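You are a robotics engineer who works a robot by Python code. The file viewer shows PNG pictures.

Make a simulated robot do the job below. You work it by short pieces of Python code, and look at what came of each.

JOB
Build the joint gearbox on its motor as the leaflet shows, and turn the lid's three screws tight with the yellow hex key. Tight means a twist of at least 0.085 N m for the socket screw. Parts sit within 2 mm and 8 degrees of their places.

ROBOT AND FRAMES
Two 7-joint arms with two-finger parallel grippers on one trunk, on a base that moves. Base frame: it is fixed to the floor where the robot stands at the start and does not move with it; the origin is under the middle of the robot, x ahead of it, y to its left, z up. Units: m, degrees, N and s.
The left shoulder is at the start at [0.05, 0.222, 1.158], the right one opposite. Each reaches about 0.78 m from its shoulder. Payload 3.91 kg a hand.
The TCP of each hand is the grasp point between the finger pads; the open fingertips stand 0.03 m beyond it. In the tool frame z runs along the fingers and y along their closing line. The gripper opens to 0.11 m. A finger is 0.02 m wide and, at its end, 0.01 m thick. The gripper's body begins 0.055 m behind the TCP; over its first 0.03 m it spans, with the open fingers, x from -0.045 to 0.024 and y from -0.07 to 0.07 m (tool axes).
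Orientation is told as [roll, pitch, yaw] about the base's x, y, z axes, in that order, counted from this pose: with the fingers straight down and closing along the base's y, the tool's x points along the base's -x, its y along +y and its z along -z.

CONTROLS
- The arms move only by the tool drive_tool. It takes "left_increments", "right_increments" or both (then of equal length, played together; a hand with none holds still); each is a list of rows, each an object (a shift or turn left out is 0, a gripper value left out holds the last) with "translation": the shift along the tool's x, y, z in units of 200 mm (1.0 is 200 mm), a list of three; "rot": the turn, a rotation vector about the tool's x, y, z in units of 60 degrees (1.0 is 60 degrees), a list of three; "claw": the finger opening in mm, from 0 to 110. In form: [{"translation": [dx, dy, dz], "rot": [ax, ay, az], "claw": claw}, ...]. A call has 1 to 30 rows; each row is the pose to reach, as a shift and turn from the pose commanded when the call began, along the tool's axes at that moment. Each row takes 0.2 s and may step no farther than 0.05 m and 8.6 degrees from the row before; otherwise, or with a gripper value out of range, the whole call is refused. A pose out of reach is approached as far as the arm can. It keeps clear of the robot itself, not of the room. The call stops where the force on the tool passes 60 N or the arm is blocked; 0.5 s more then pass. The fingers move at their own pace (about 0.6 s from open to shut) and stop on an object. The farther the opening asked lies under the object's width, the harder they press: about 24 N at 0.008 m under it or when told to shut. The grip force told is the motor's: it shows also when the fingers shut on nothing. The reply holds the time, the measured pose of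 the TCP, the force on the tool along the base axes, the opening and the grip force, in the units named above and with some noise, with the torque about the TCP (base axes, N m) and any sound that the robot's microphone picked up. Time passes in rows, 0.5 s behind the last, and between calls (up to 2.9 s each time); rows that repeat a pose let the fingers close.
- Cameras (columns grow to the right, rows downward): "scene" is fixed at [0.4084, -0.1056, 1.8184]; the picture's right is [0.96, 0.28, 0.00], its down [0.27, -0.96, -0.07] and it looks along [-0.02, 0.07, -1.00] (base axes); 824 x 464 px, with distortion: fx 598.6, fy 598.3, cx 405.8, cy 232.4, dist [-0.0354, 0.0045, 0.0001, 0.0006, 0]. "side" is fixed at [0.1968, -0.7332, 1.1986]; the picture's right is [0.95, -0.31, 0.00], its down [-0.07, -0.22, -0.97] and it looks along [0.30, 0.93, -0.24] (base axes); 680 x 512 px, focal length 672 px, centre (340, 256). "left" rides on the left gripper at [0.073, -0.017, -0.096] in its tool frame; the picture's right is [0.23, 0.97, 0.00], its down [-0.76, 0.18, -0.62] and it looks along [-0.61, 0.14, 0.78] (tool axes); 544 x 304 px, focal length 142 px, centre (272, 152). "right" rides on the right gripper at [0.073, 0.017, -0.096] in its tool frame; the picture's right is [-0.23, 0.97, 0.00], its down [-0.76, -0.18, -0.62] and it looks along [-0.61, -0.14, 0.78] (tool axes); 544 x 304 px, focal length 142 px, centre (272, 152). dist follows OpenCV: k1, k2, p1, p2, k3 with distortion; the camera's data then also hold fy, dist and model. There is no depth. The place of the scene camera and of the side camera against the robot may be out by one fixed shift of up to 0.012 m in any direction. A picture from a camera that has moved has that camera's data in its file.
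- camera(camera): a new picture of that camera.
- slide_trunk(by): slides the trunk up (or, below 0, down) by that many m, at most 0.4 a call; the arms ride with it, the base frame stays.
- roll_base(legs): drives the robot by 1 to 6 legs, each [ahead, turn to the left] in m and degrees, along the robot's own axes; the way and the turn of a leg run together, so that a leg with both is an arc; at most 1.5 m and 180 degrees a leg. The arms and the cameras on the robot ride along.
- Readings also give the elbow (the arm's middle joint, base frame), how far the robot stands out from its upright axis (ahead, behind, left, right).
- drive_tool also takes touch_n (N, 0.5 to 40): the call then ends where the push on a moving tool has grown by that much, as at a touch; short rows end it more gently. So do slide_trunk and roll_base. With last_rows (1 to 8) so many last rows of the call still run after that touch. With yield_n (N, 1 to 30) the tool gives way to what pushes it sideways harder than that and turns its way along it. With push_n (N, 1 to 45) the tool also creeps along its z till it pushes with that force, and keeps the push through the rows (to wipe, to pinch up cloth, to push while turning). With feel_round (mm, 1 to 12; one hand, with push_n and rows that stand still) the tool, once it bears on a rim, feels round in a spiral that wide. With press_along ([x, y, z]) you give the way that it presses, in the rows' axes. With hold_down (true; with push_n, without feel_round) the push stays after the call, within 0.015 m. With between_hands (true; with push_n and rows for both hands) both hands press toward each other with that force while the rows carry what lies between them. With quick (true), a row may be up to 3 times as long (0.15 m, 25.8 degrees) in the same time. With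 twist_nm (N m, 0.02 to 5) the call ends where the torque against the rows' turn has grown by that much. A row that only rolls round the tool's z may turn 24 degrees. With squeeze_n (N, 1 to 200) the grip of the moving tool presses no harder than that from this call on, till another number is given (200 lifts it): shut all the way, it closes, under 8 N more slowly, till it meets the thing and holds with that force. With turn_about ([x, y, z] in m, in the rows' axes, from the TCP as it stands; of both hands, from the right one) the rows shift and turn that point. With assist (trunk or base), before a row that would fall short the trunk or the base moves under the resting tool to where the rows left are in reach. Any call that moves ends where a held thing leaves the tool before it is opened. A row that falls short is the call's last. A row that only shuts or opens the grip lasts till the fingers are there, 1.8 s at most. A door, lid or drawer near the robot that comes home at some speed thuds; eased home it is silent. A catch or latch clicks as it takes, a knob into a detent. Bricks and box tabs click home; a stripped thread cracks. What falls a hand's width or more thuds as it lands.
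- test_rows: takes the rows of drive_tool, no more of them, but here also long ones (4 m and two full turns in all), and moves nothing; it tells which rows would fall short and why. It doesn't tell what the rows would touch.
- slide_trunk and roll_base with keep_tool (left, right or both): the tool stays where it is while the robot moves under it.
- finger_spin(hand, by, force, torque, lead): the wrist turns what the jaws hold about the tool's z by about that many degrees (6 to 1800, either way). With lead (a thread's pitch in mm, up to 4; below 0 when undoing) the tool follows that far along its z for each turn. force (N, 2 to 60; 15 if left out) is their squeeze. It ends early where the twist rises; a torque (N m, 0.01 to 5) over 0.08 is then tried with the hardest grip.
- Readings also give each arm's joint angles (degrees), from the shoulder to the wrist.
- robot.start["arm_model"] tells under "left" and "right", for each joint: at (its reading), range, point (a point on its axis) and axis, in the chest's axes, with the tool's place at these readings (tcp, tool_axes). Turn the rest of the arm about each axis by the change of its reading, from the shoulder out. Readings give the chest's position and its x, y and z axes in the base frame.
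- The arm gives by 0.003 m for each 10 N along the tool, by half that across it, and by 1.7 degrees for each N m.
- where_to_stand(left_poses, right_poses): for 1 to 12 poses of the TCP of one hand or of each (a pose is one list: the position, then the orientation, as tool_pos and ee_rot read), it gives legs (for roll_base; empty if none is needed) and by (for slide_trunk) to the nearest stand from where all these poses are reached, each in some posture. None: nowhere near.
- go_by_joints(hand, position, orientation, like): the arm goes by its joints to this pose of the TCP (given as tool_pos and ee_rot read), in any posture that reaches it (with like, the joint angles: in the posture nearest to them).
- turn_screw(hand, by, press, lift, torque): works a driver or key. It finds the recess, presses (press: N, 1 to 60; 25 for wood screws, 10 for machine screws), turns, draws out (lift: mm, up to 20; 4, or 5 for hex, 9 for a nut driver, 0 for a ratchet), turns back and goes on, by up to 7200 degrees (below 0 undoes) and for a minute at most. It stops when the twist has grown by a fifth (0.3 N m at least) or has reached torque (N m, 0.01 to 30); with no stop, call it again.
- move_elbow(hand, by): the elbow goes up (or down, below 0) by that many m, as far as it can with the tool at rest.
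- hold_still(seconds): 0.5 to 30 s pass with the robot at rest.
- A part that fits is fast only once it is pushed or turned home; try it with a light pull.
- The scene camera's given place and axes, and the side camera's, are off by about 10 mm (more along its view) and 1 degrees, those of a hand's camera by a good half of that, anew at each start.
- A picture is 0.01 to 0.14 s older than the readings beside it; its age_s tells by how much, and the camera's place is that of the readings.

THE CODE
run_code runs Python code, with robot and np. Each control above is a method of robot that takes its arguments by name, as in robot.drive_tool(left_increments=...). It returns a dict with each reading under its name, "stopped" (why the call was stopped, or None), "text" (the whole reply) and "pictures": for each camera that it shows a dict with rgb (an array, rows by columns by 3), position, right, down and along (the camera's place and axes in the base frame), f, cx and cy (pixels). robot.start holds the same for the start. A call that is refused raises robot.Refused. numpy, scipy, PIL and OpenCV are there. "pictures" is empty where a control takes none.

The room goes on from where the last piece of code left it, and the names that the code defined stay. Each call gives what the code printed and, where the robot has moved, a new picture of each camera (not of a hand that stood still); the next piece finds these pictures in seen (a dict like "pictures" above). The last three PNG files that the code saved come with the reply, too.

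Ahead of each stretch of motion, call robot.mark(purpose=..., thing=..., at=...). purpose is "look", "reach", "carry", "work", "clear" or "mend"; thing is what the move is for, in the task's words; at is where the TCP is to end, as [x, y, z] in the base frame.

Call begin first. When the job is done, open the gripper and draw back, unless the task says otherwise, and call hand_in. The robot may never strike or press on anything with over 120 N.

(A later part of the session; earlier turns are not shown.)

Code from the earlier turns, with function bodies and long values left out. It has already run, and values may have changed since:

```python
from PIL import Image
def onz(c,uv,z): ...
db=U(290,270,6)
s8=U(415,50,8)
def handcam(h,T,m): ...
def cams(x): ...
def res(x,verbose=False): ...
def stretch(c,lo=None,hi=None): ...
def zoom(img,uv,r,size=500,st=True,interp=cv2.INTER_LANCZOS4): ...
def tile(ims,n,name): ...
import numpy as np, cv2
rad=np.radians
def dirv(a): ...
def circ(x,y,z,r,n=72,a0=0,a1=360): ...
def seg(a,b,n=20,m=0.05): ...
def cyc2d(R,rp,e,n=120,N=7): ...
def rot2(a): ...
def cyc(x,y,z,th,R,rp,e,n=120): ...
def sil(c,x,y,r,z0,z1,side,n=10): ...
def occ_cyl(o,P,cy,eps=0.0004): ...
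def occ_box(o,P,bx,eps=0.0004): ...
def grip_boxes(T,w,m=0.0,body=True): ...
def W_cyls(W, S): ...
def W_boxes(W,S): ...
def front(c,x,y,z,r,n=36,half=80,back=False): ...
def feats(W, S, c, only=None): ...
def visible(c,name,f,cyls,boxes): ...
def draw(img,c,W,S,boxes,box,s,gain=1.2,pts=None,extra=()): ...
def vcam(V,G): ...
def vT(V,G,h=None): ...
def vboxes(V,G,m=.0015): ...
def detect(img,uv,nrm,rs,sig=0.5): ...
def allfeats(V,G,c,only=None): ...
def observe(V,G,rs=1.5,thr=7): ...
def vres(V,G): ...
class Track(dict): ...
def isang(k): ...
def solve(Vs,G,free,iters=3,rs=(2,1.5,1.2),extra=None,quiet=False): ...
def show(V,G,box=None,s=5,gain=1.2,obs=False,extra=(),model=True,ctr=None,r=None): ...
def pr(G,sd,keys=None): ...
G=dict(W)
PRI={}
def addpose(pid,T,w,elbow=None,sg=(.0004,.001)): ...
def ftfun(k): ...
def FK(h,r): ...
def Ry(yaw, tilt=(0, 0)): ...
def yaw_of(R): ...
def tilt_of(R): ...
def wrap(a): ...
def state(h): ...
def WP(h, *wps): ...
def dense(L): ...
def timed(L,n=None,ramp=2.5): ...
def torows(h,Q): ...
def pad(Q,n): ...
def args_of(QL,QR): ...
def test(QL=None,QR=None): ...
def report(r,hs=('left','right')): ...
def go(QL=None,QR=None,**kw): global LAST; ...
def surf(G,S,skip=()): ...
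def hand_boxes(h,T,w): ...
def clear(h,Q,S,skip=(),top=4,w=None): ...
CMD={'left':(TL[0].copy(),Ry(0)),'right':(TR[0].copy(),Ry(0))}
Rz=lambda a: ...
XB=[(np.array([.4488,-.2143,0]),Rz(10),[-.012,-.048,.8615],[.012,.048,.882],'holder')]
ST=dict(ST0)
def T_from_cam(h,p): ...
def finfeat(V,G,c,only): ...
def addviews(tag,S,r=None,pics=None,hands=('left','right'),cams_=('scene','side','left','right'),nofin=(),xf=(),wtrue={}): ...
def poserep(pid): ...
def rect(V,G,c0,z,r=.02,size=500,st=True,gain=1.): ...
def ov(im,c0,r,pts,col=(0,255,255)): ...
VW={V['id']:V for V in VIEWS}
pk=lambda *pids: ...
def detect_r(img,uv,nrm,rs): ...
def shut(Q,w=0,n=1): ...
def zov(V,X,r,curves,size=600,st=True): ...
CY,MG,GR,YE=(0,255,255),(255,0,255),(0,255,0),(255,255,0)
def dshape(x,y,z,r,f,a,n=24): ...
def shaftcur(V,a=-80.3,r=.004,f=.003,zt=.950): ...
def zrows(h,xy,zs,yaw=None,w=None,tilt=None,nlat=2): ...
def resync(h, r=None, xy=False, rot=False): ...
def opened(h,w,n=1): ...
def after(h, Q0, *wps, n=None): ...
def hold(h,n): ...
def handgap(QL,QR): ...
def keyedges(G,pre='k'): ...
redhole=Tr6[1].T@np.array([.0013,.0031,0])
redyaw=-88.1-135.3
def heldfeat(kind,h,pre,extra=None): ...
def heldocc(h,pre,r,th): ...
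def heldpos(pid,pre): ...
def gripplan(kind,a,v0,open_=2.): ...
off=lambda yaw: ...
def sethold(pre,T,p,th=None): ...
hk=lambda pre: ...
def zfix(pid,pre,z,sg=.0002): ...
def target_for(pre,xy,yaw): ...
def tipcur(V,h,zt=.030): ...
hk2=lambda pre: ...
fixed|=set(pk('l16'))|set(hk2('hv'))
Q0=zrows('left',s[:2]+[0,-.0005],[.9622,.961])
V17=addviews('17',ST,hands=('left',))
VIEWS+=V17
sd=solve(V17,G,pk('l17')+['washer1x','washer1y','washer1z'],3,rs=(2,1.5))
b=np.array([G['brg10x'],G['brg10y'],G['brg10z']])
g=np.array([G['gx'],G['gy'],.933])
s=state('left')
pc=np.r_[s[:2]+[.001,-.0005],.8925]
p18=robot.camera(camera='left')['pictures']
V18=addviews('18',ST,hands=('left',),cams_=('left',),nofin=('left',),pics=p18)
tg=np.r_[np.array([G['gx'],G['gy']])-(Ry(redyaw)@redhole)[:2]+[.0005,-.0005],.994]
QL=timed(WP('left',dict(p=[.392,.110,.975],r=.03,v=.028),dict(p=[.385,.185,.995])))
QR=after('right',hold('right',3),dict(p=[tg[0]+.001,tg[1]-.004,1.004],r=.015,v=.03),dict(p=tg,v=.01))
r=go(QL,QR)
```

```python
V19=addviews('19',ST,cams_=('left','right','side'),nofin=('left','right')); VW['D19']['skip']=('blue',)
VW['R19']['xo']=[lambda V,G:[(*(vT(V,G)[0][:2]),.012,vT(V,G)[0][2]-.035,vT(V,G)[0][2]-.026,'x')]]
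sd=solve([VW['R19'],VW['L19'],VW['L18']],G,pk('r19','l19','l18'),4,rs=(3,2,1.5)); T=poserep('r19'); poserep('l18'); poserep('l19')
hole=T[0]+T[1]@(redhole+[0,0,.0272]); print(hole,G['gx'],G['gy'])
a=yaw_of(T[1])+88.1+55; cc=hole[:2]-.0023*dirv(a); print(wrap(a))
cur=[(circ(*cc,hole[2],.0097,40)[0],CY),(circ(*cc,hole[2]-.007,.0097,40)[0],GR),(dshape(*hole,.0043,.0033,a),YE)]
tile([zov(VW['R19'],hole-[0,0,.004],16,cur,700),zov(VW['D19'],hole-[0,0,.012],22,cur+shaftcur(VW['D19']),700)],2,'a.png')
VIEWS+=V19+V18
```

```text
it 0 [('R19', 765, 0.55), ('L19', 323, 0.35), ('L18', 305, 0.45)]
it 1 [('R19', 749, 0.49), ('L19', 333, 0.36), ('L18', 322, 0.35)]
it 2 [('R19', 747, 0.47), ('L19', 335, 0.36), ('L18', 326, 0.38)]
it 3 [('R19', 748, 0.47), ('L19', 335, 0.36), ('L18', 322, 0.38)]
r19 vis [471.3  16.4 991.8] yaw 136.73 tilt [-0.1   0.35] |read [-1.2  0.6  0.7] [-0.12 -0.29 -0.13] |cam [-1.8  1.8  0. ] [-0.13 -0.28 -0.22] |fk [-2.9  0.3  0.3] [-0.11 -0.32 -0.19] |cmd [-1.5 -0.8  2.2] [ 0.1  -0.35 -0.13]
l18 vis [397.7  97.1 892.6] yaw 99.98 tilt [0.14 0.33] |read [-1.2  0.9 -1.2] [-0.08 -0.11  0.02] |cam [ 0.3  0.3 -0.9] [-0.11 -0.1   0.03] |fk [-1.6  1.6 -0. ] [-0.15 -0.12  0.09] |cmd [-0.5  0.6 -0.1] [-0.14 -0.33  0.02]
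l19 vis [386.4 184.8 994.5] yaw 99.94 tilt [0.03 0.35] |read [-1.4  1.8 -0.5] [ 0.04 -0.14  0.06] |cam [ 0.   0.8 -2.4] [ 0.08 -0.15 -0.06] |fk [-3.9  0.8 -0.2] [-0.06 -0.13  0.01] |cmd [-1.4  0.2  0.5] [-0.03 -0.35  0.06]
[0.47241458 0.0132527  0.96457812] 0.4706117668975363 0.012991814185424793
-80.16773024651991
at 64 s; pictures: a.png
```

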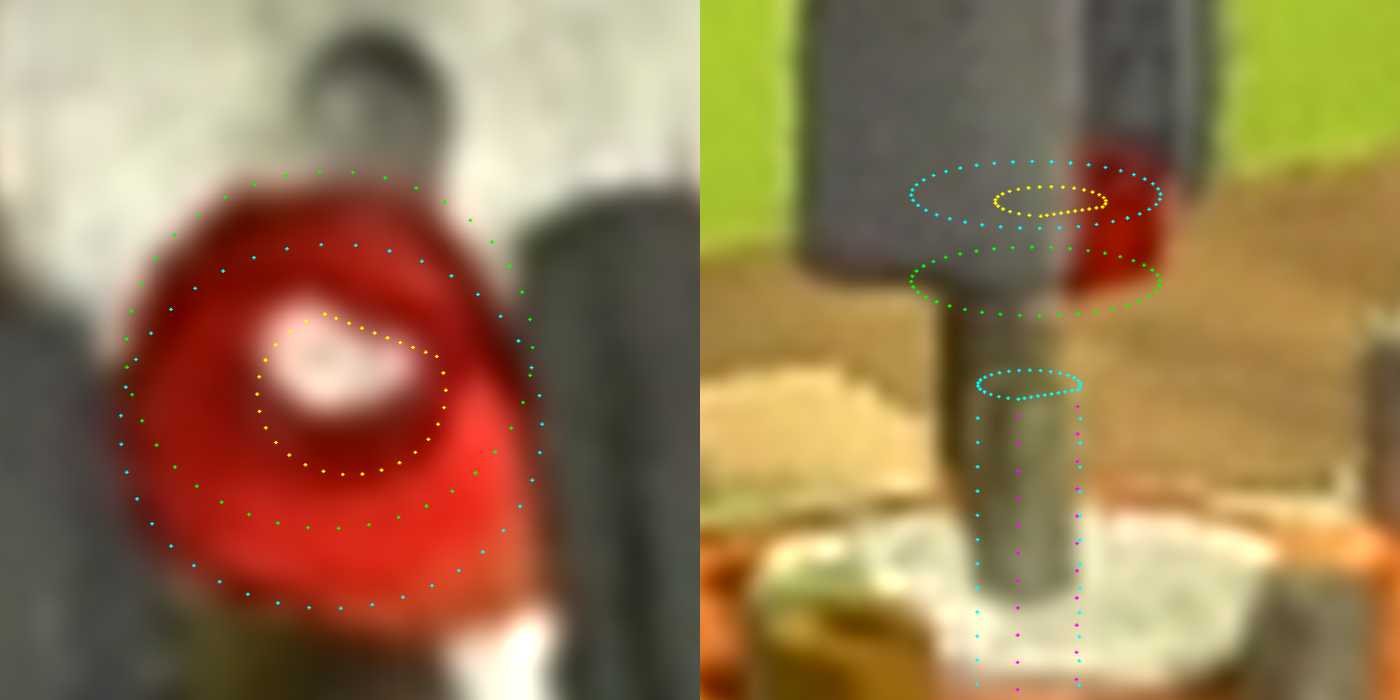

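```python
s=state('right'); xy=s[:2]+[-.0018,-.0004]
zs=[.992,.9895,.9875,.986,.9845,.983,.9815,.980,.978,.9755,.973,.971,.9695,.9685,.9677,.9672]
robot.mark(purpose='carry',thing='red cam onto the shaft',at=[*xy.tolist(),.9675])
r=go(None,zrows('right',xy,zs),touch_n=5)
if r['stopped']: resync('right')
```

```text
t 67.9 stopped: stopped in row 16 (right hand): the force on the tool changed by as much as was asked; the commanded pose now lies on the row's line, as far along as the tool got
right pos [0.4674 0.0172 0.9671] rpy [-0.1, -0.3, 136.7] F [-0.9, 1.7, 0.0] M [0.07, 0.02, 0.01] w 0.0184 g 14.9 | meas-cmd [-0.7  2.  -0.1] [0.28 0.15 0.1 ] fk-cmd [-2.7  1.7 -0.3] q [93.5, 8.2, -96.8, 77.8, -85.1, 84.4, 112.4]
  > right joints allow a turn about the tool's z of: [60.0, -280.0]
  > stopped in row 16 (right hand): the force on the tool changed by as much as was asked; the commanded pose now lies on the row's line, as far along as the tool got
at 68 s; pictures: scene, right, side
```

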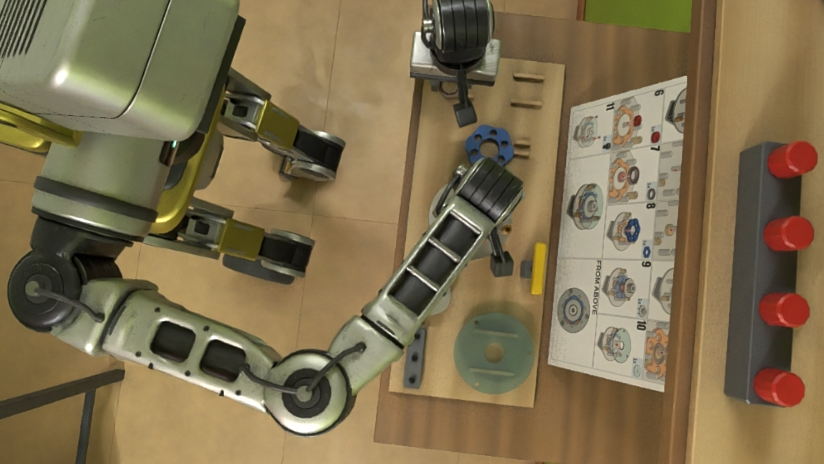

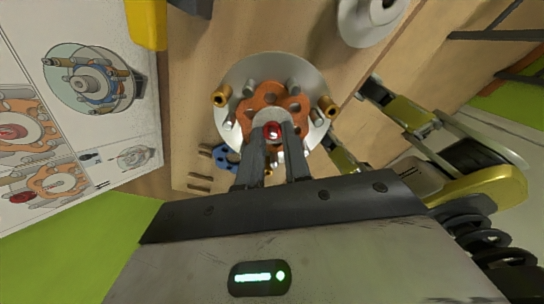

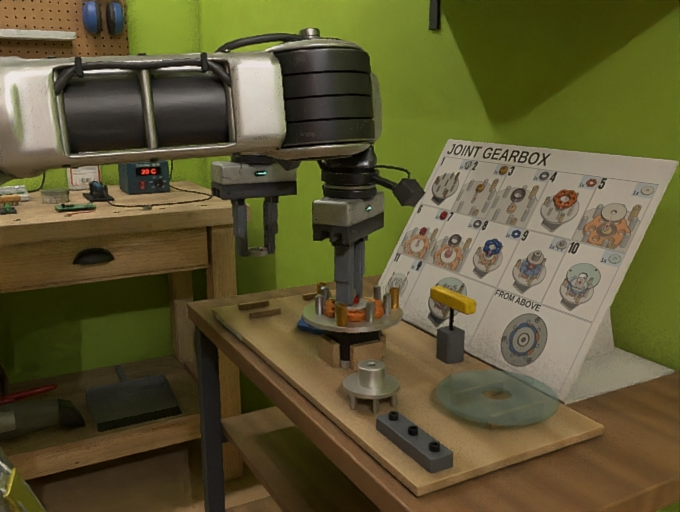

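```python
V20=addviews('20',ST,hands=('right',),cams_=('right','side'),nofin=('right',)); VW['R20']['xo']=VW['R19']['xo']
sd=solve([VW['R20']],G,pk('r20'),3,rs=(3,2,1.5)); T=poserep('r20'); fixed|=set(pk('r20'))
hole=T[0]+T[1]@(redhole+[0,0,.0272]); print(hole)
def hubpins(V,G,c,only):
    F={}; pre=V['S'].get('hub')
    if not pre: return F
    x,y,z=G[pre+'x'],G[pre+'y'],G[pre+'z']
    for k in range(6):
        p=dirv(G[pre+'th']+60*k)*G['Rhp']+[x,y]
        for s in(1,-1):
            n='hpin%d_s%d'%(k,s)
            if only is None or n in only: F[n]=(*sil(c,p[0],p[1],G['rhp'],z-.040,z-.027,s,10),'hpin')
    return F
G.update(Rhp=.0255,rhp=.003,hub0th=0.)
hc=np.array([G['hub0x'],G['hub0y'],.875]); c=vcam(VW['D0'],G)
for uv in(db(378,838),db(513,860),db(622,820)):
    q=onz(c,uv,G['zb']+.001)[:2]-hc[:2]; print(np.linalg.norm(q),np.degrees(np.arctan2(q[1],q[0])))
tile([zov(VW['R20'],hole,24,[],600),zov(VW['D20'],hole,28,[],600),zov(VW['D17'],hc,36,[],600),zov(VW['R6'],hc,30,[],600)],2,'a.png')
```

```text
it 0 [('R20', 706, 0.55)]
it 1 [('R20', 710, 0.49)]
it 2 [('R20', 705, 0.48)]
r20 vis [468.8  16.4 966.7] yaw 136.85 tilt [0.2  0.33] |read [-1.4  0.8  0.4] [ 0.08 -0.18 -0.15] |cam [-0.7  1.1 -0. ] [-0.04 -0.29 -0.22] |fk [-3.5  0.6  0.2] [ 0.02 -0.25 -0.1 ] |cmd [-0.8 -1.2  0.4] [-0.2  -0.33 -0.25]
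[0.46993166 0.01334571 0.93952692]
0.02728923405561137 -156.17743436454296
0.027023092527491813 -101.7716634701543
0.026110377146681258 -44.8902409830315
at 68 s; pictures: a.png
```

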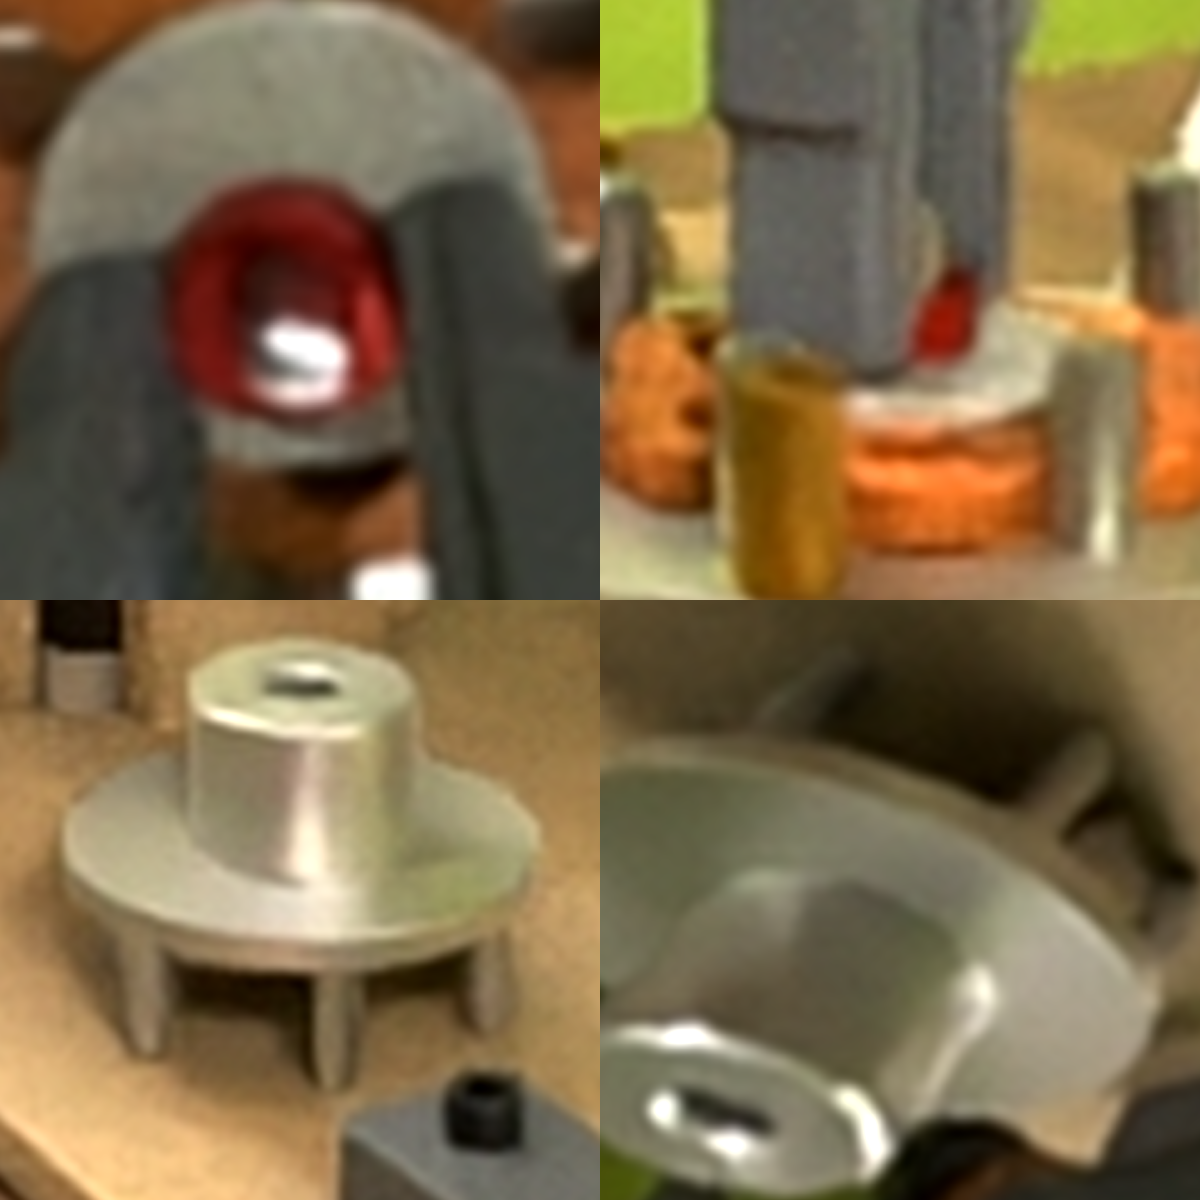

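```python
G['hub0th']=18.5; PRI['Rhp']=(.0255,.0003)
Vh=[]
for v in('D0','D9','D13','D17','R2','R6','R5'):
    V=dict(VW[v]); V['xf']=[hubpins]; V['skip']=('board','plate','pin','so','lid','orange','blue','washer','red','brass','brg'); V['pts']=[]; Vh.append(V)
sd=solve(Vh,G,['hub0th','Rhp','rhp'],4,rs=(2,1.5,1.2)); pr(G,sd)
fixed|={'hub0th','Rhp','rhp'}
tile([show(V,G,ctr=hc,r=36,s=8,gain=1.5,obs=True,model=False) for V in (Vh[0],Vh[5])]+[show(V,G,ctr=hc,r=36,s=8,gain=1.5) for V in (Vh[0],Vh[5])],2,'a.png')
G.update(red1x=G['gx']-.0004,red1y=G['gy']+.0023,red1z=.9403); ST['red']='red1'
for yaw in range(-240,-100,20): print(yaw,clear('right',[G['hub0x'],G['hub0y'],.919,yaw,0,0,42],ST,('hubb','hubf')))
```

```text
it 0 [('D0', 209, 0.46), ('D9', 211, 0.55), ('D13', 215, 0.53), ('D17', 215, 0.51), ('R2', 190, 0.57), ('R6', 175, 0.45), ('R5', 184, 0.56)]
it 1 [('D0', 208, 0.46), ('D9', 208, 0.55), ('D13', 211, 0.54), ('D17', 213, 0.51), ('R2', 189, 0.51), ('R6', 180, 0.52), ('R5', 184, 0.57)]
it 2 [('D0', 204, 0.45), ('D9', 204, 0.52), ('D13', 210, 0.51), ('D17', 211, 0.48), ('R2', 186, 0.51), ('R6', 175, 0.5), ('R5', 176, 0.53)]
it 3 [('D0', 204, 0.44), ('D9', 204, 0.52), ('D13', 209, 0.5), ('D17', 211, 0.48), ('R2', 186, 0.51), ('R6', 175, 0.52), ('R5', 176, 0.53)]
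hub0th=19.45(0.10) Rhp=26.26(0.05) rhp=2.81(0.04)
-240 [('pin0', 28.2, 'row', 0, 'box', 6), ('holder', 31.9, 'row', 0, 'box', 0), ('plate', 35.1, 'row', 0, 'box', 4), ('so2', 78.2, 'row', 0, 'box', 2)]
-220 [('holder', 24.5, 'row', 0, 'box', 0), ('plate', 27.0, 'row', 0, 'box', 4), ('so2', 27.3, 'row', 0, 'box', 6), ('pin0', 114.6, 'row', 0, 'box', 7)]
-200 [('holder', 20.4, 'row', 0, 'box', 0), ('plate', 25.5, 'row', 0, 'box', 4), ('so2', 26.8, 'row', 0, 'box', 6), ('key', 93.2, 'row', 0, 'box', 7)]
-180 [('holder', 21.1, 'row', 0, 'box', 0), ('plate', 25.4, 'row', 0, 'box', 4), ('so2', 27.2, 'row', 0, 'box', 6), ('key', 70.3, 'row', 0, 'box', 7)]
-160 [('holder', 20.1, 'row', 0, 'box', 0), ('so2', 26.9, 'row', 0, 'box', 6), ('plate', 27.3, 'row', 0, 'box', 4), ('pin0', 75.2, 'row', 0, 'box', 7)]
-140 [('holder', 22.9, 'row', 0, 'box', 0), ('so2', 31.8, 'row', 0, 'box', 6), ('plate', 35.7, 'row', 0, 'box', 4), ('pin0', 59.4, 'row', 0, 'box', 7)]
-120 [('holder', 32.1, 'row', 0, 'box', 0), ('so2', 45.6, 'row', 0, 'box', 6), ('plate', 48.4, 'row', 0, 'box', 4), ('pin0', 50.1, 'row', 0, 'box', 7)]
at 68 s; pictures: a.png
```

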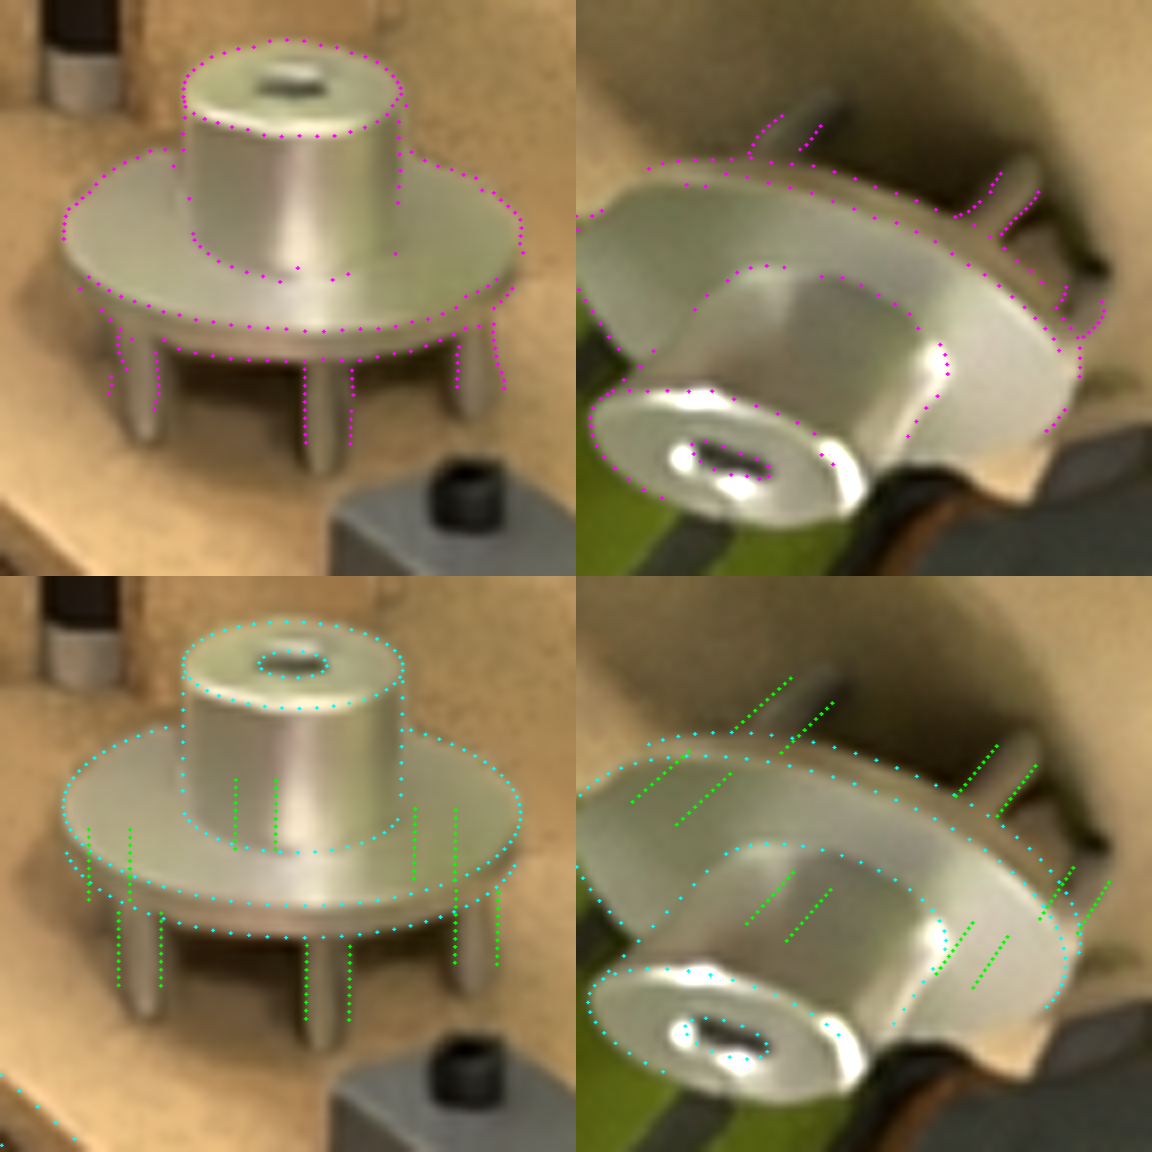

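```python
G.update(hub0th=18.6,Rhp=.0255)
pc=np.array([G['hub0x']+.0005,G['hub0y']-.0008,.945])
QR=after('right',opened('right',27),dict(z=1.0,r=.01,v=.02),dict(p=[.448,-.110,.995],yaw=-135,w=42,r=.02),dict(p=pc,v=.02))
print(len(QR),clear('right',QR,ST,('red','washer')),handgap(hold('left',1),QR))
robot.mark(purpose='reach',thing='output hub (after letting go of the red cam)',at=pc.tolist())
r=go(None,QR)
```

```text
18 [('orange', 6.8, 'row', 0, 'box', 0), ('shaft', 9.9, 'row', 1, 'box', 3), ('hubb', 11.8, 'row', 17, 'box', 3), ('so2', 19.6, 'row', 10, 'box', 3)] [12, 12, 12, 12, 9, 16, 29, 43, 60, 78, 89, 92, 95, 102, 111, 113, 114, 114]
t 72.2 stopped: None
right pos [ 0.4458 -0.115   0.9449] rpy [0.0, -0.3, -135.0] F [0.0, -0.3, -0.2] M [-0.03, 0.02, 0.0] w 0.0423 g 0.0 | meas-cmd [-1.5 -0.1 -0.1] [-0.21  0.21 -0.  ] fk-cmd [-2.9  0.5 -0.5] q [89.7, 32.8, -95.6, 98.4, -90.9, 84.6, 20.6]
  > right joints allow a turn about the tool's z of: [150.0, -190.0]
at 72 s; pictures: scene, right, side
```

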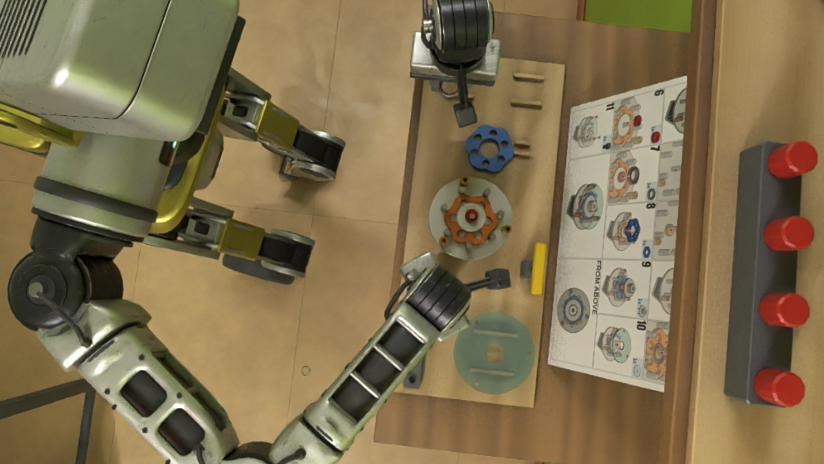

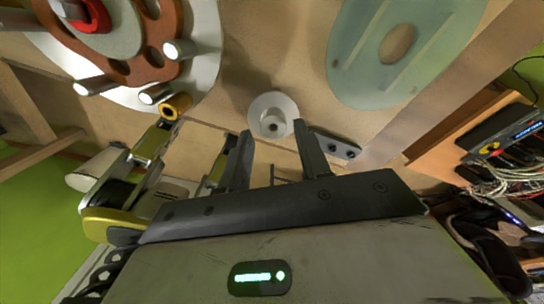

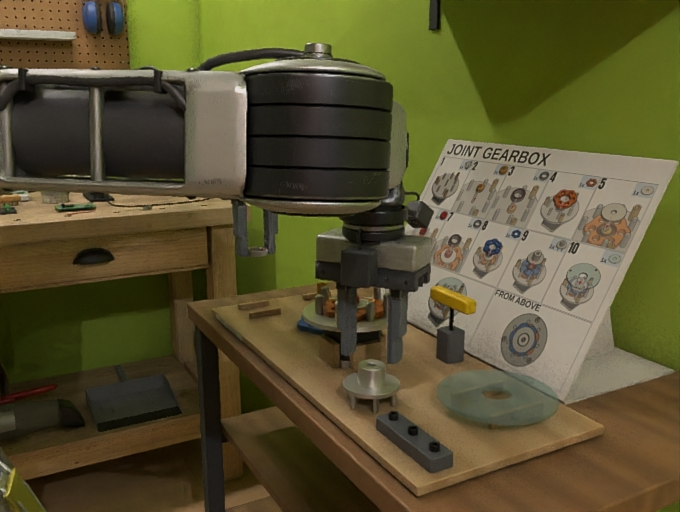

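```python
V21=addviews('21',ST,hands=('right',)); VIEWS+=V21; VW['D21']['skip']=('blue',); VW['R21']['skip']=('red',)
sd=solve([VW['R21']],G,pk('r21'),3,rs=(3,2,1.5))
G.update(hb2x=0.,hb2y=0.,hb2z=.0233); fixed.add('hb2z')
for v in('L18','L19'): VW[v]['xf']=[heldfeat('brg','left','hb2')]; VW[v]['xo']=[heldocc('left','hb2',.016,.008)]
fixed|={'red1z'}
free=[k for k in G if k not in fixed]
sd=solve(VIEWS,G,free,2,rs=(1.5,1.3)); pr(G,sd,'gx gy gth zp zb zs hub0x hub0y hub0z Rb hb red1x red1y orange1x orange1y orange1z orange1th washer1z hb2x hb2y lid0x lid0y lid0z tl rl Rl'.split())
T=poserep('r21')
Image.fromarray(show(VW['R21'],G,(0,0,460,190),3,1.3)).save('a.png')
g=np.array([G['gx'],G['gy'],.935]); Image.fromarray(show(VW['S21'],G,ctr=g,r=45,s=10,gain=1.2)).save('b.png')
```

```text
it 0 [('R21', 670, 0.78)]
it 1 [('R21', 679, 0.62)]
it 2 [('R21', 697, 0.51)]
it 0 [('L17', 542, 0.34), ('D19', 1072, 0.4), ('L19', 373, 0.32), ('R19', 748, 0.46), ('L18', 370, 0.31), ('S21', 763, 0.33), ('D21', 809, 0.33), ('R21', 711, 0.5)]
it 1 [('L17', 542, 0.34), ('D19', 1056, 0.39), ('L19', 371, 0.32), ('R19', 741, 0.46), ('L18', 373, 0.32), ('S21', 764, 0.33), ('D21', 796, 0.31), ('R21', 696, 0.49)]
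gx=470.36(0.22) gy=13.12(0.21) gth=-80.21(0.06) zp=922.73(0.12) zb=860.64(0.16) zs=947.15(0.12) hub0x=446.57(0.25) hub0y=-114.01(0.26) hub0z=904.48(0.13) Rb=14.65(0.03) hb=20.48(0.05) red1x=469.91(0.26) red1y=15.05(0.27) orange1x=470.88(0.22) orange1y=10.62(0.22) orange1z=930.25(0.13) orange1th=-79.24(0.11) washer1z=933.47(0.14) hb2x=-0.09(0.15) hb2y=0.28(0.07) lid0x=565.29(0.32) lid0y=-172.54(0.33) lid0z=879.50(0.15) tl=3.72(0.06) rl=14.42(0.07) Rl=62.84(0.08)
r21 vis [ 447.2 -112.8  944.5] yaw -134.92 tilt [-0.26  0.4 ] |read [-1.4 -2.2  0.4] [ 0.05 -0.19 -0.08] |cam [ 0.3 -1.6 -1.2] [ 0.14 -0.15 -0.02] |fk [-2.8 -1.6 -0.1] [ 0.1  -0.11 -0.04] |cmd [ 0.1 -2.1  0.5] [ 0.26 -0.4  -0.08]
at 72 s; pictures: a.png, b.png
```

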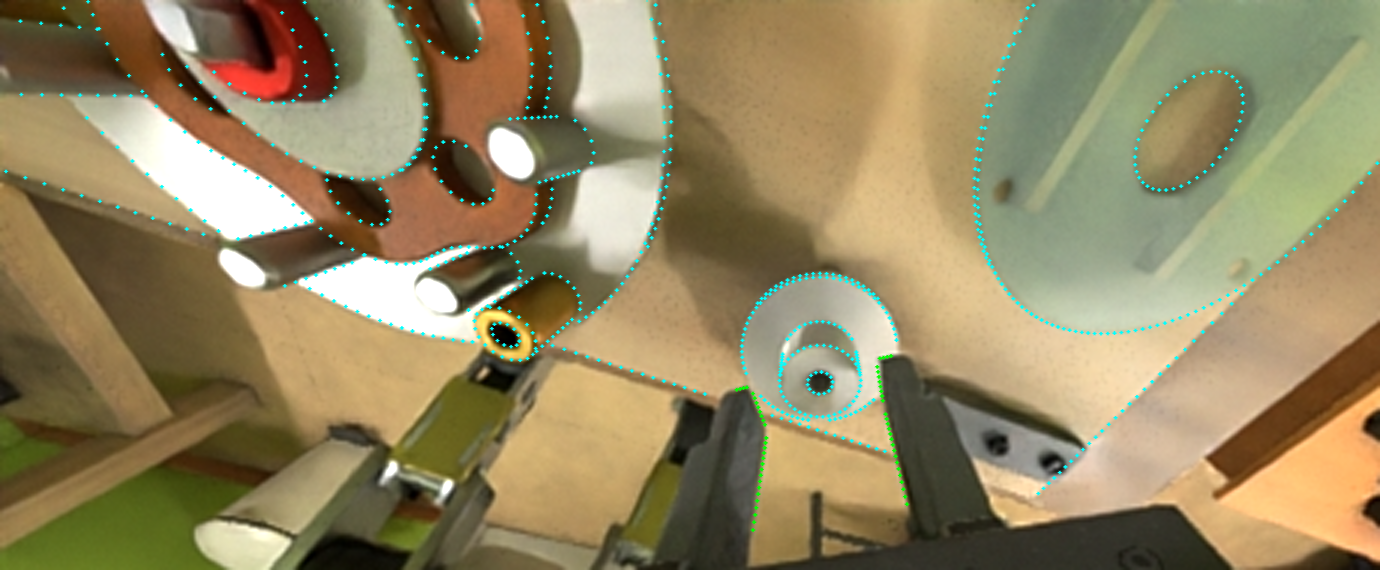

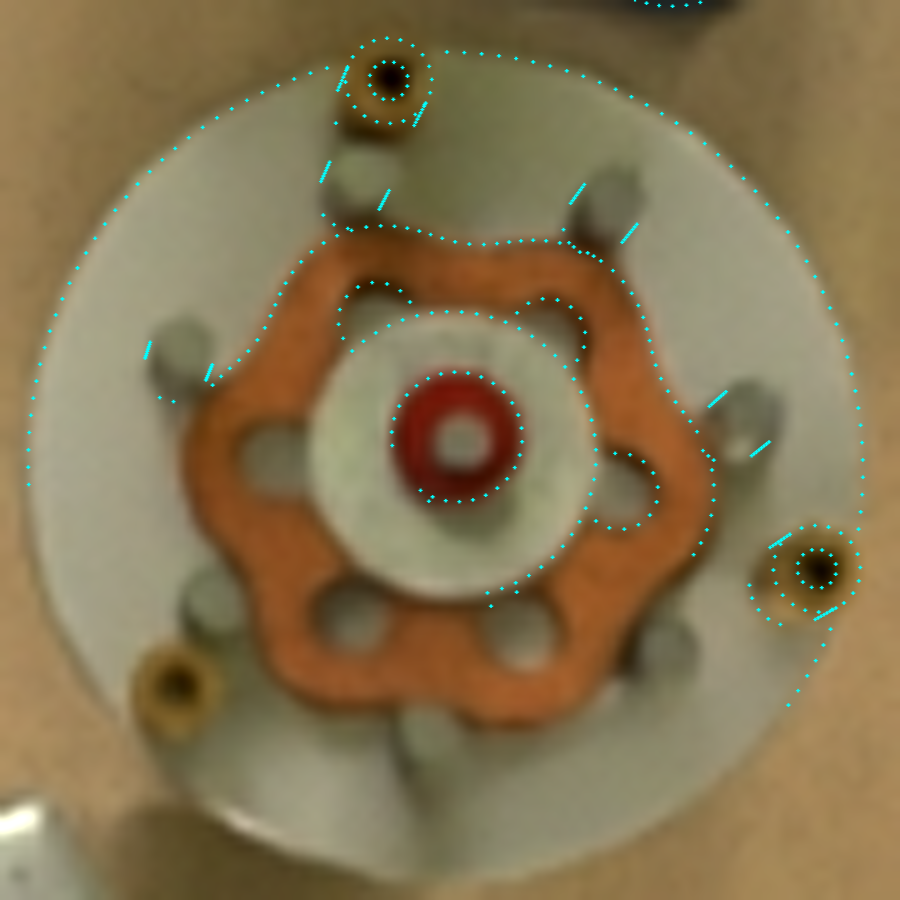

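```python
s=state('right'); pc=np.r_[s[:2]+[-.0005,-.0009],.9203]
robot.mark(purpose='reach',thing='output hub',at=pc.tolist())
r=go(None,shut(timed(WP('right',dict(p=pc,w=37,v=.011)),4)),squeeze_n=18)
assert .025<r['right_width']<.031
p22={**robot.camera(camera='right')['pictures'],**robot.camera(camera='side')['pictures']}
ST['hub']=None
V22=addviews('22',ST,hands=('right',),cams_=('right','side'),nofin=('right',),pics=p22)
tg=np.array([.4702-.0006,.01515+.0008,.982])
QR=timed(WP('right',dict(p=[.448,-.122,.985],r=.03,v=.028),dict(p=[.475,-.195,1.02],yaw=-143.5)))
QL=after('left',hold('left',3),dict(p=[tg[0]-.002,tg[1]+.004,.997],r=.015,v=.03),dict(p=tg,v=.01))
print(len(QL),len(QR),clear('left',QL,ST,w=.031),clear('right',QR,ST,w=.029),handgap(QL,QR))
robot.mark(purpose='carry',thing='second bearing onto the red cam (hub is held ready aside)',at=tg.tolist())
r=go(QL,QR)
```

```text
t 74.0 stopped: None
right pos [ 0.4448 -0.1147  0.9197] rpy [-0.1, -0.4, -135.1] F [0.4, 0.1, 0.0] M [0.01, -0.02, -0.01] w 0.0295 g 16.7 | meas-cmd [-2.   1.1 -0.6] [-0.21  0.35 -0.1 ] fk-cmd [-3.5  0.1 -1.4] q [87.1, 32.7, -97.0, 98.0, -93.5, 82.2, 20.7]
  > right joints allow a turn about the tool's z of: [150.0, -190.0]
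13 8 [('shaft', 12.0, 'row', 12, 'box', 3), ('pin5', 12.3, 'row', 12, 'box', 0), ('pin4', 18.4, 'row', 9, 'box', 0), ('pin3', 19.6, 'row', 8, 'box', 3)] [('holder', 28.0, 'row', 0, 'box', 0), ('so2', 40.7, 'row', 0, 'box', 6), ('plate', 42.9, 'row', 0, 'box', 4), ('pin0', 62.1, 'row', 0, 'box', 7)] [116, 117, 119, 124, 130, 130, 119, 96, 69, 41, 23, 20, 19]
t 77.1 stopped: None
left pos [0.4689 0.0176 0.9806] rpy [0.2, -0.1, 100.0] F [-0.2, -0.7, -0.5] M [-0.02, -0.02, -0.03] w 0.0309 g 14.0 | meas-cmd [-0.7  1.7 -1.4] [0.06 0.21 0.  ] fk-cmd [-1.6  1.4 -1.3] q [89.8, 14.5, -89.8, 82.6, -90.1, 90.2, -11.9]
right pos [ 0.4746 -0.195   1.0202] rpy [0.3, -0.2, -143.4] F [0.0, -0.5, -1.0] M [0.01, -0.01, 0.02] w 0.0295 g 16.3 | meas-cmd [-0.4  0.   0.2] [-0.36 -0.02  0.1 ] fk-cmd [-1.6  0.5 -0.4] q [97.3, 42.4, -92.9, 94.6, -84.7, 91.8, 15.6]
  > left joints allow a turn about the tool's z of: [160.0, -180.0]
  > right joints allow a turn about the tool's z of: [160.0, -180.0]
at 77 s; pictures: scene, right, left, side
```

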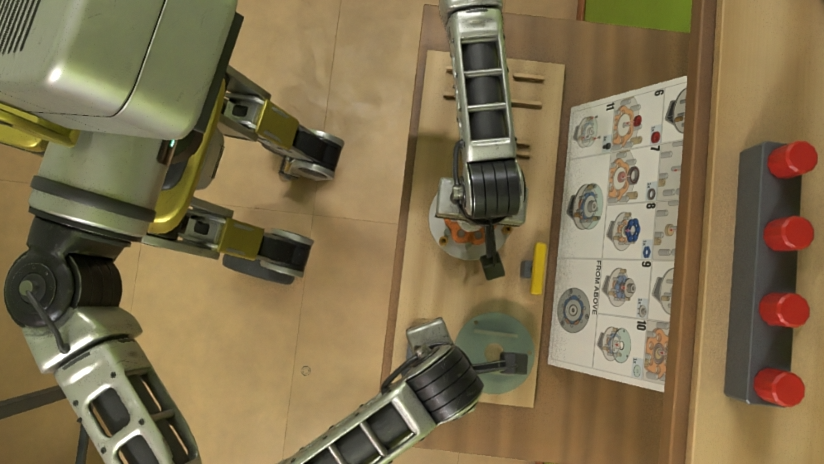

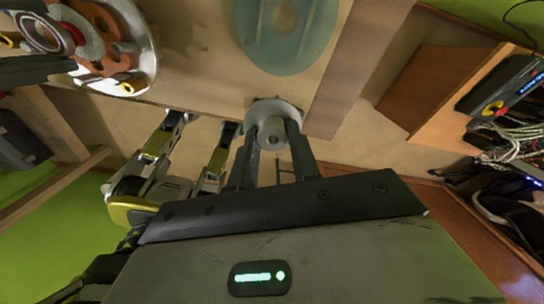

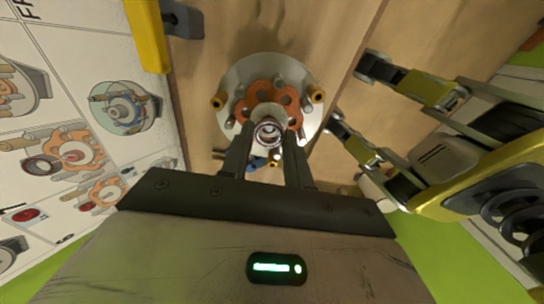

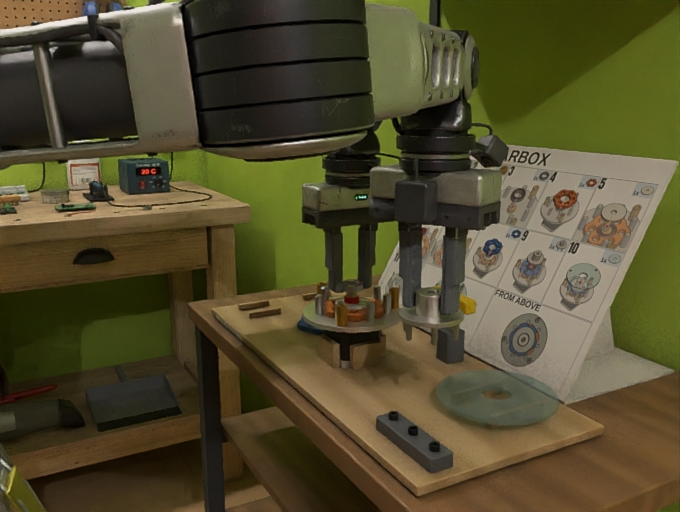

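```python
V23=addviews('23',ST,cams_=('left','right','side'),nofin=('left','right')); VW['D23']['skip']=('blue',)
VW['L23']['xf']=[heldfeat('brg','left','hb2')]; VW['L23']['xo']=[heldocc('left','hb2',.016,.008)]
sd=solve([VW['L23']],G,pk('l23'),4,rs=(3,2,1.5)); T=poserep('l23'); hp=heldpos('l23','hb2'); print(hp,G['red1x'],G['red1y']); VIEWS.append(VW['L23'])
cur=[(circ(hp[0],hp[1],hp[2]-.008,.0157,40)[0],CY),(circ(G['red1x'],G['red1y'],.9403,.0096,40)[0],GR)]
tile([show(VW['L23'],G,ctr=hp-[0,0,.02],r=50,s=7,gain=1.4),zov(VW['D23'],hp-[0,0,.012],30,cur,700)],2,'a.png')
```

```text
it 0 [('L23', 660, 0.52)]
it 1 [('L23', 643, 0.49)]
it 2 [('L23', 634, 0.48)]
it 3 [('L23', 634, 0.48)]
l23 vis [469.2  16.9 981.3] yaw 99.96 tilt [-0.    0.28] |read [-0.3  0.7 -0.7] [ 0.07 -0.06  0.04] |cam [-0.9 -0.   0.5] [ 0.04  0.03 -0.07] |fk [-1.2  0.5 -0.6] [ 0.03 -0.15  0.05] |cmd [ 0.4 -0.9  0.7] [ 0.   -0.28  0.04]
[0.46881109 0.01690732 0.95803681] 0.469912001604604 0.015047002288515514
at 77 s; pictures: a.png
```

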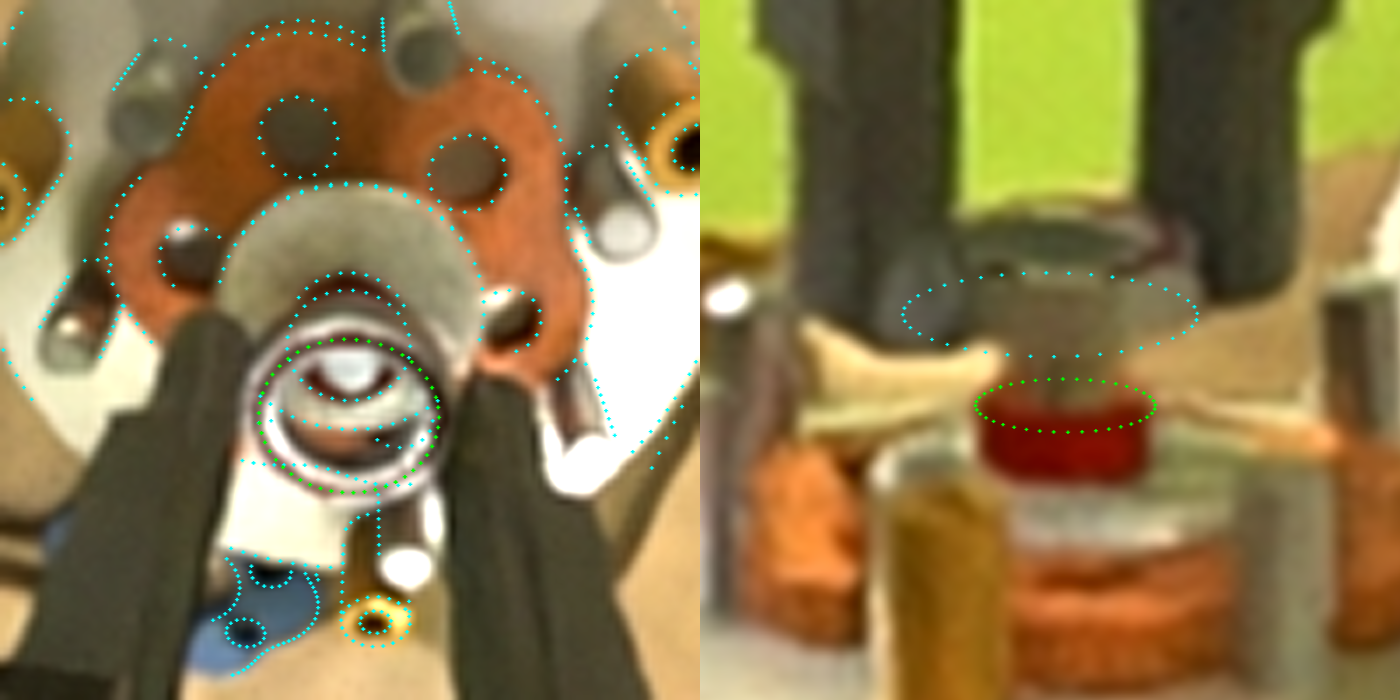

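```python
s=state('left'); xy=s[:2]+[.0010,-.0016]
zs=[.980,.9775,.975,.9735,.972,.9705,.969,.9677,.9665,.9655,.965,.965]
robot.mark(purpose='carry',thing='second bearing onto the red cam',at=[*xy.tolist(),.965])
r=go(zrows('left',xy,zs),None,touch_n=6)
if r['stopped']: resync('left')
```

```text
t 79.6 stopped: None
left pos [0.4697 0.0163 0.9658] rpy [0.2, -0.1, 100.0] F [1.2, 2.4, 4.2] M [0.06, 0.04, -0.04] w 0.0309 g 13.9 | meas-cmd [-0.9  2.   0.8] [0.06 0.21 0.  ] fk-cmd [-1.8  0.3 -1.2] q [88.2, 13.8, -90.8, 81.7, -91.4, 88.7, -12.1]
  > left joints allow a turn about the tool's z of: [160.0, -180.0]
at 80 s; pictures: scene, left, side
```

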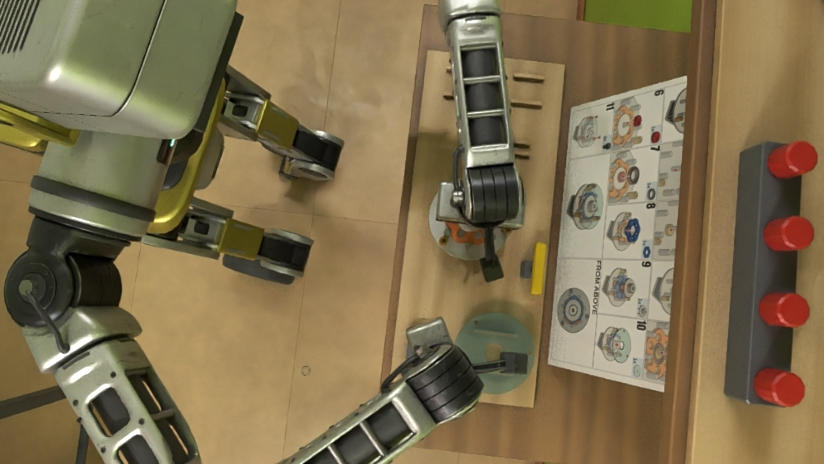

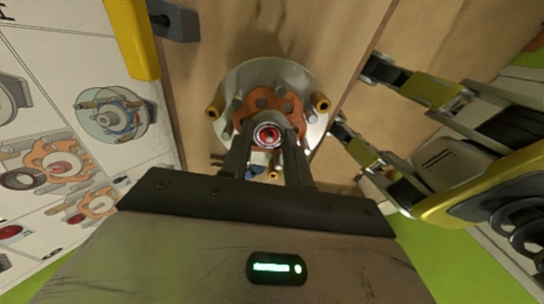

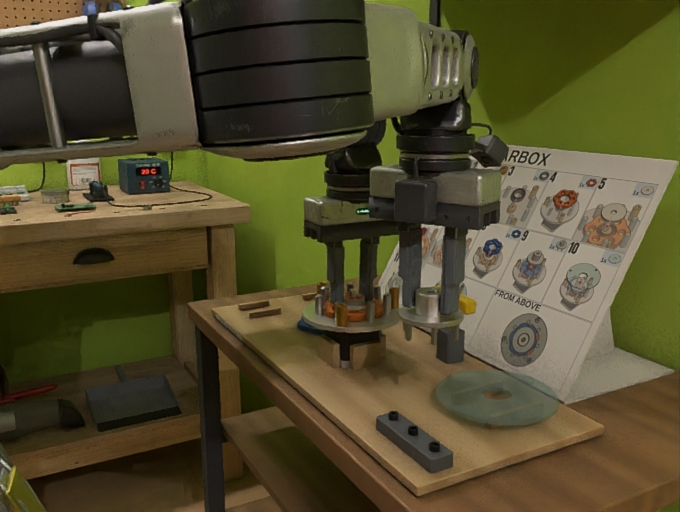

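```python
V24=addviews('24',ST,hands=('left',),cams_=('left','side'),nofin=('left',))
VW['L24']['xf']=[heldfeat('brg','left','hb2')]; VW['L24']['xo']=[heldocc('left','hb2',.016,.008)]; VW['L24']['skip']=('red',)
sd=solve([VW['L24']],G,pk('l24'),4,rs=(3,2,1.5)); T=poserep('l24'); hp=heldpos('l24','hb2'); print(hp); fixed|=set(pk('l24','r22','r23'))
tile([zov(VW['L24'],hp,26,[]),zov(VW['D24'],hp,30,[])],2,'a.png')
G.update(brg11x=hp[0],brg11y=hp[1],brg11z=hp[2]); ST['brg1']='brg11'
cS_=vcam(VW['S0'],G)
for a,b in(((800,745),(920,745)),((795,828),(912,828))):
    A,B=onz(cS_,s8(*a),.870),onz(cS_,s8(*b),.870); print(A,B); XB.append(((A+B)/2*[1,1,0],Rz(10),[-.014,-.003,.861],[.014,.003,.871],'rail'))
d_,u1,u2,_,_,dv=gripplan('blue',116,8.5); ucen=-G['e']*1e3*np.cos(rad(116)); du=(u1+u2)/2-ucen; print(du,dv)
offb=lambda yaw:du*1e-3*dirv(yaw-90)-dv*1e-3*dirv(yaw)
y0=G['gth']+116+90+(G['blue0th']-G['gth']-30)%60
for yaw in(y0-120,y0-60,y0):
    p=np.array([G['blue0x'],G['blue0y']])+offb(yaw); print(yaw,clear('left',[*p,.893,yaw,0,0,90],ST,('blue',)))
```

```text
it 0 [('L24', 597, 0.57)]
it 1 [('L24', 579, 0.5)]
it 2 [('L24', 574, 0.5)]
it 3 [('L24', 574, 0.5)]
l24 vis [470.8  15.1 965.1] yaw 100.01 tilt [0.06 0.21] |read [-1.1  1.2  0.7] [-0.    0.   -0.01] |cam [-0.7 -0.2 -0.5] [-0.03 -0.02 -0.01] |fk [-2.  -0.4 -1.3] [ 0.02 -0.03 -0.03] |cmd [-0.2 -0.7 -0.1] [-0.06 -0.21 -0.01]
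[0.47043825 0.01514011 0.94178377]
[0.50882514 0.15759168 0.87      ] [0.53198825 0.16435389 0.87      ]
[0.51236926 0.14091288 0.87      ] [0.5349134  0.14749598 0.87      ]
-0.021278305399408337 -6.403993437930726
28.236778469601973 [('plate', 9.9, 'row', 0, 'box', 4), ('pin3', 11.3, 'row', 0, 'box', 6), ('so1', 24.8, 'row', 0, 'box', 7), ('rail', 47.9, 'row', 0, 'box', 0)]
88.23677846960197 [('rail', -4.0, 'row', 0, 'box', 3), ('pin3', 24.0, 'row', 0, 'box', 7), ('so1', 39.9, 'row', 0, 'box', 8), ('plate', 51.9, 'row', 0, 'box', 6)]
148.23677846960197 [('so1', 2.9, 'row', 0, 'box', 6), ('plate', 11.7, 'row', 0, 'box', 1), ('rail', 15.4, 'row', 0, 'box', 3), ('pin3', 58.6, 'row', 0, 'box', 7)]
at 80 s; pictures: a.png
```

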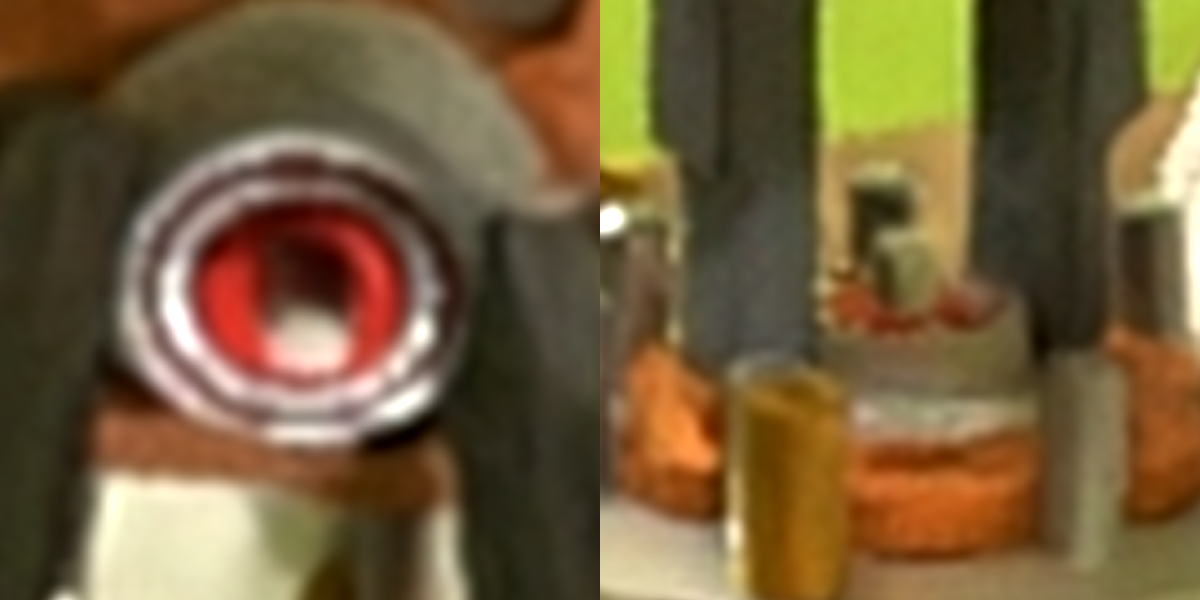

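```python
yawK=y0; pv=np.array([G['blue0x'],G['blue0y']])+offb(yawK); pc=np.r_[pv+[-.001,.0005],.914]
QL=after('left',opened('left',39),dict(z=1.0,r=.01,v=.02),dict(p=[pc[0],pc[1]-.003,.995],yaw=yawK,w=92,r=.02),dict(p=pc,v=.025))
print(len(QL),clear('left',QL,ST,('brg1','washer','red')),handgap(QL,hold('right',1)))
robot.mark(purpose='reach',thing='blue disc (after letting go of the bearing)',at=pc.tolist())
r=go(QL,None)
```

```text
14 [('orange', 4.8, 'row', 0, 'box', 0), ('pin2', 7.1, 'row', 0, 'box', 3), ('pin5', 8.0, 'row', 1, 'box', 0), ('plate', 11.6, 'row', 11, 'box', 1)] [18, 18, 18, 23, 49, 76, 101, 115, 133, 151, 153, 154, 154, 154]
t 83.5 stopped: None
left pos [0.466  0.1449 0.9117] rpy [0.3, -0.3, 148.0] F [0.0, 0.4, -0.2] M [-0.01, 0.01, 0.0] w 0.0918 g 0.0 | meas-cmd [ 0.5  2.4 -2.3] [-0.1   0.41 -0.24] fk-cmd [-1.4  1.2 -2.5] q [82.4, 35.6, -92.6, 94.0, -96.3, 83.5, 26.8]
  > left joints allow a turn about the tool's z of: [200.0, -140.0]
at 83 s; pictures: scene, left, side
```

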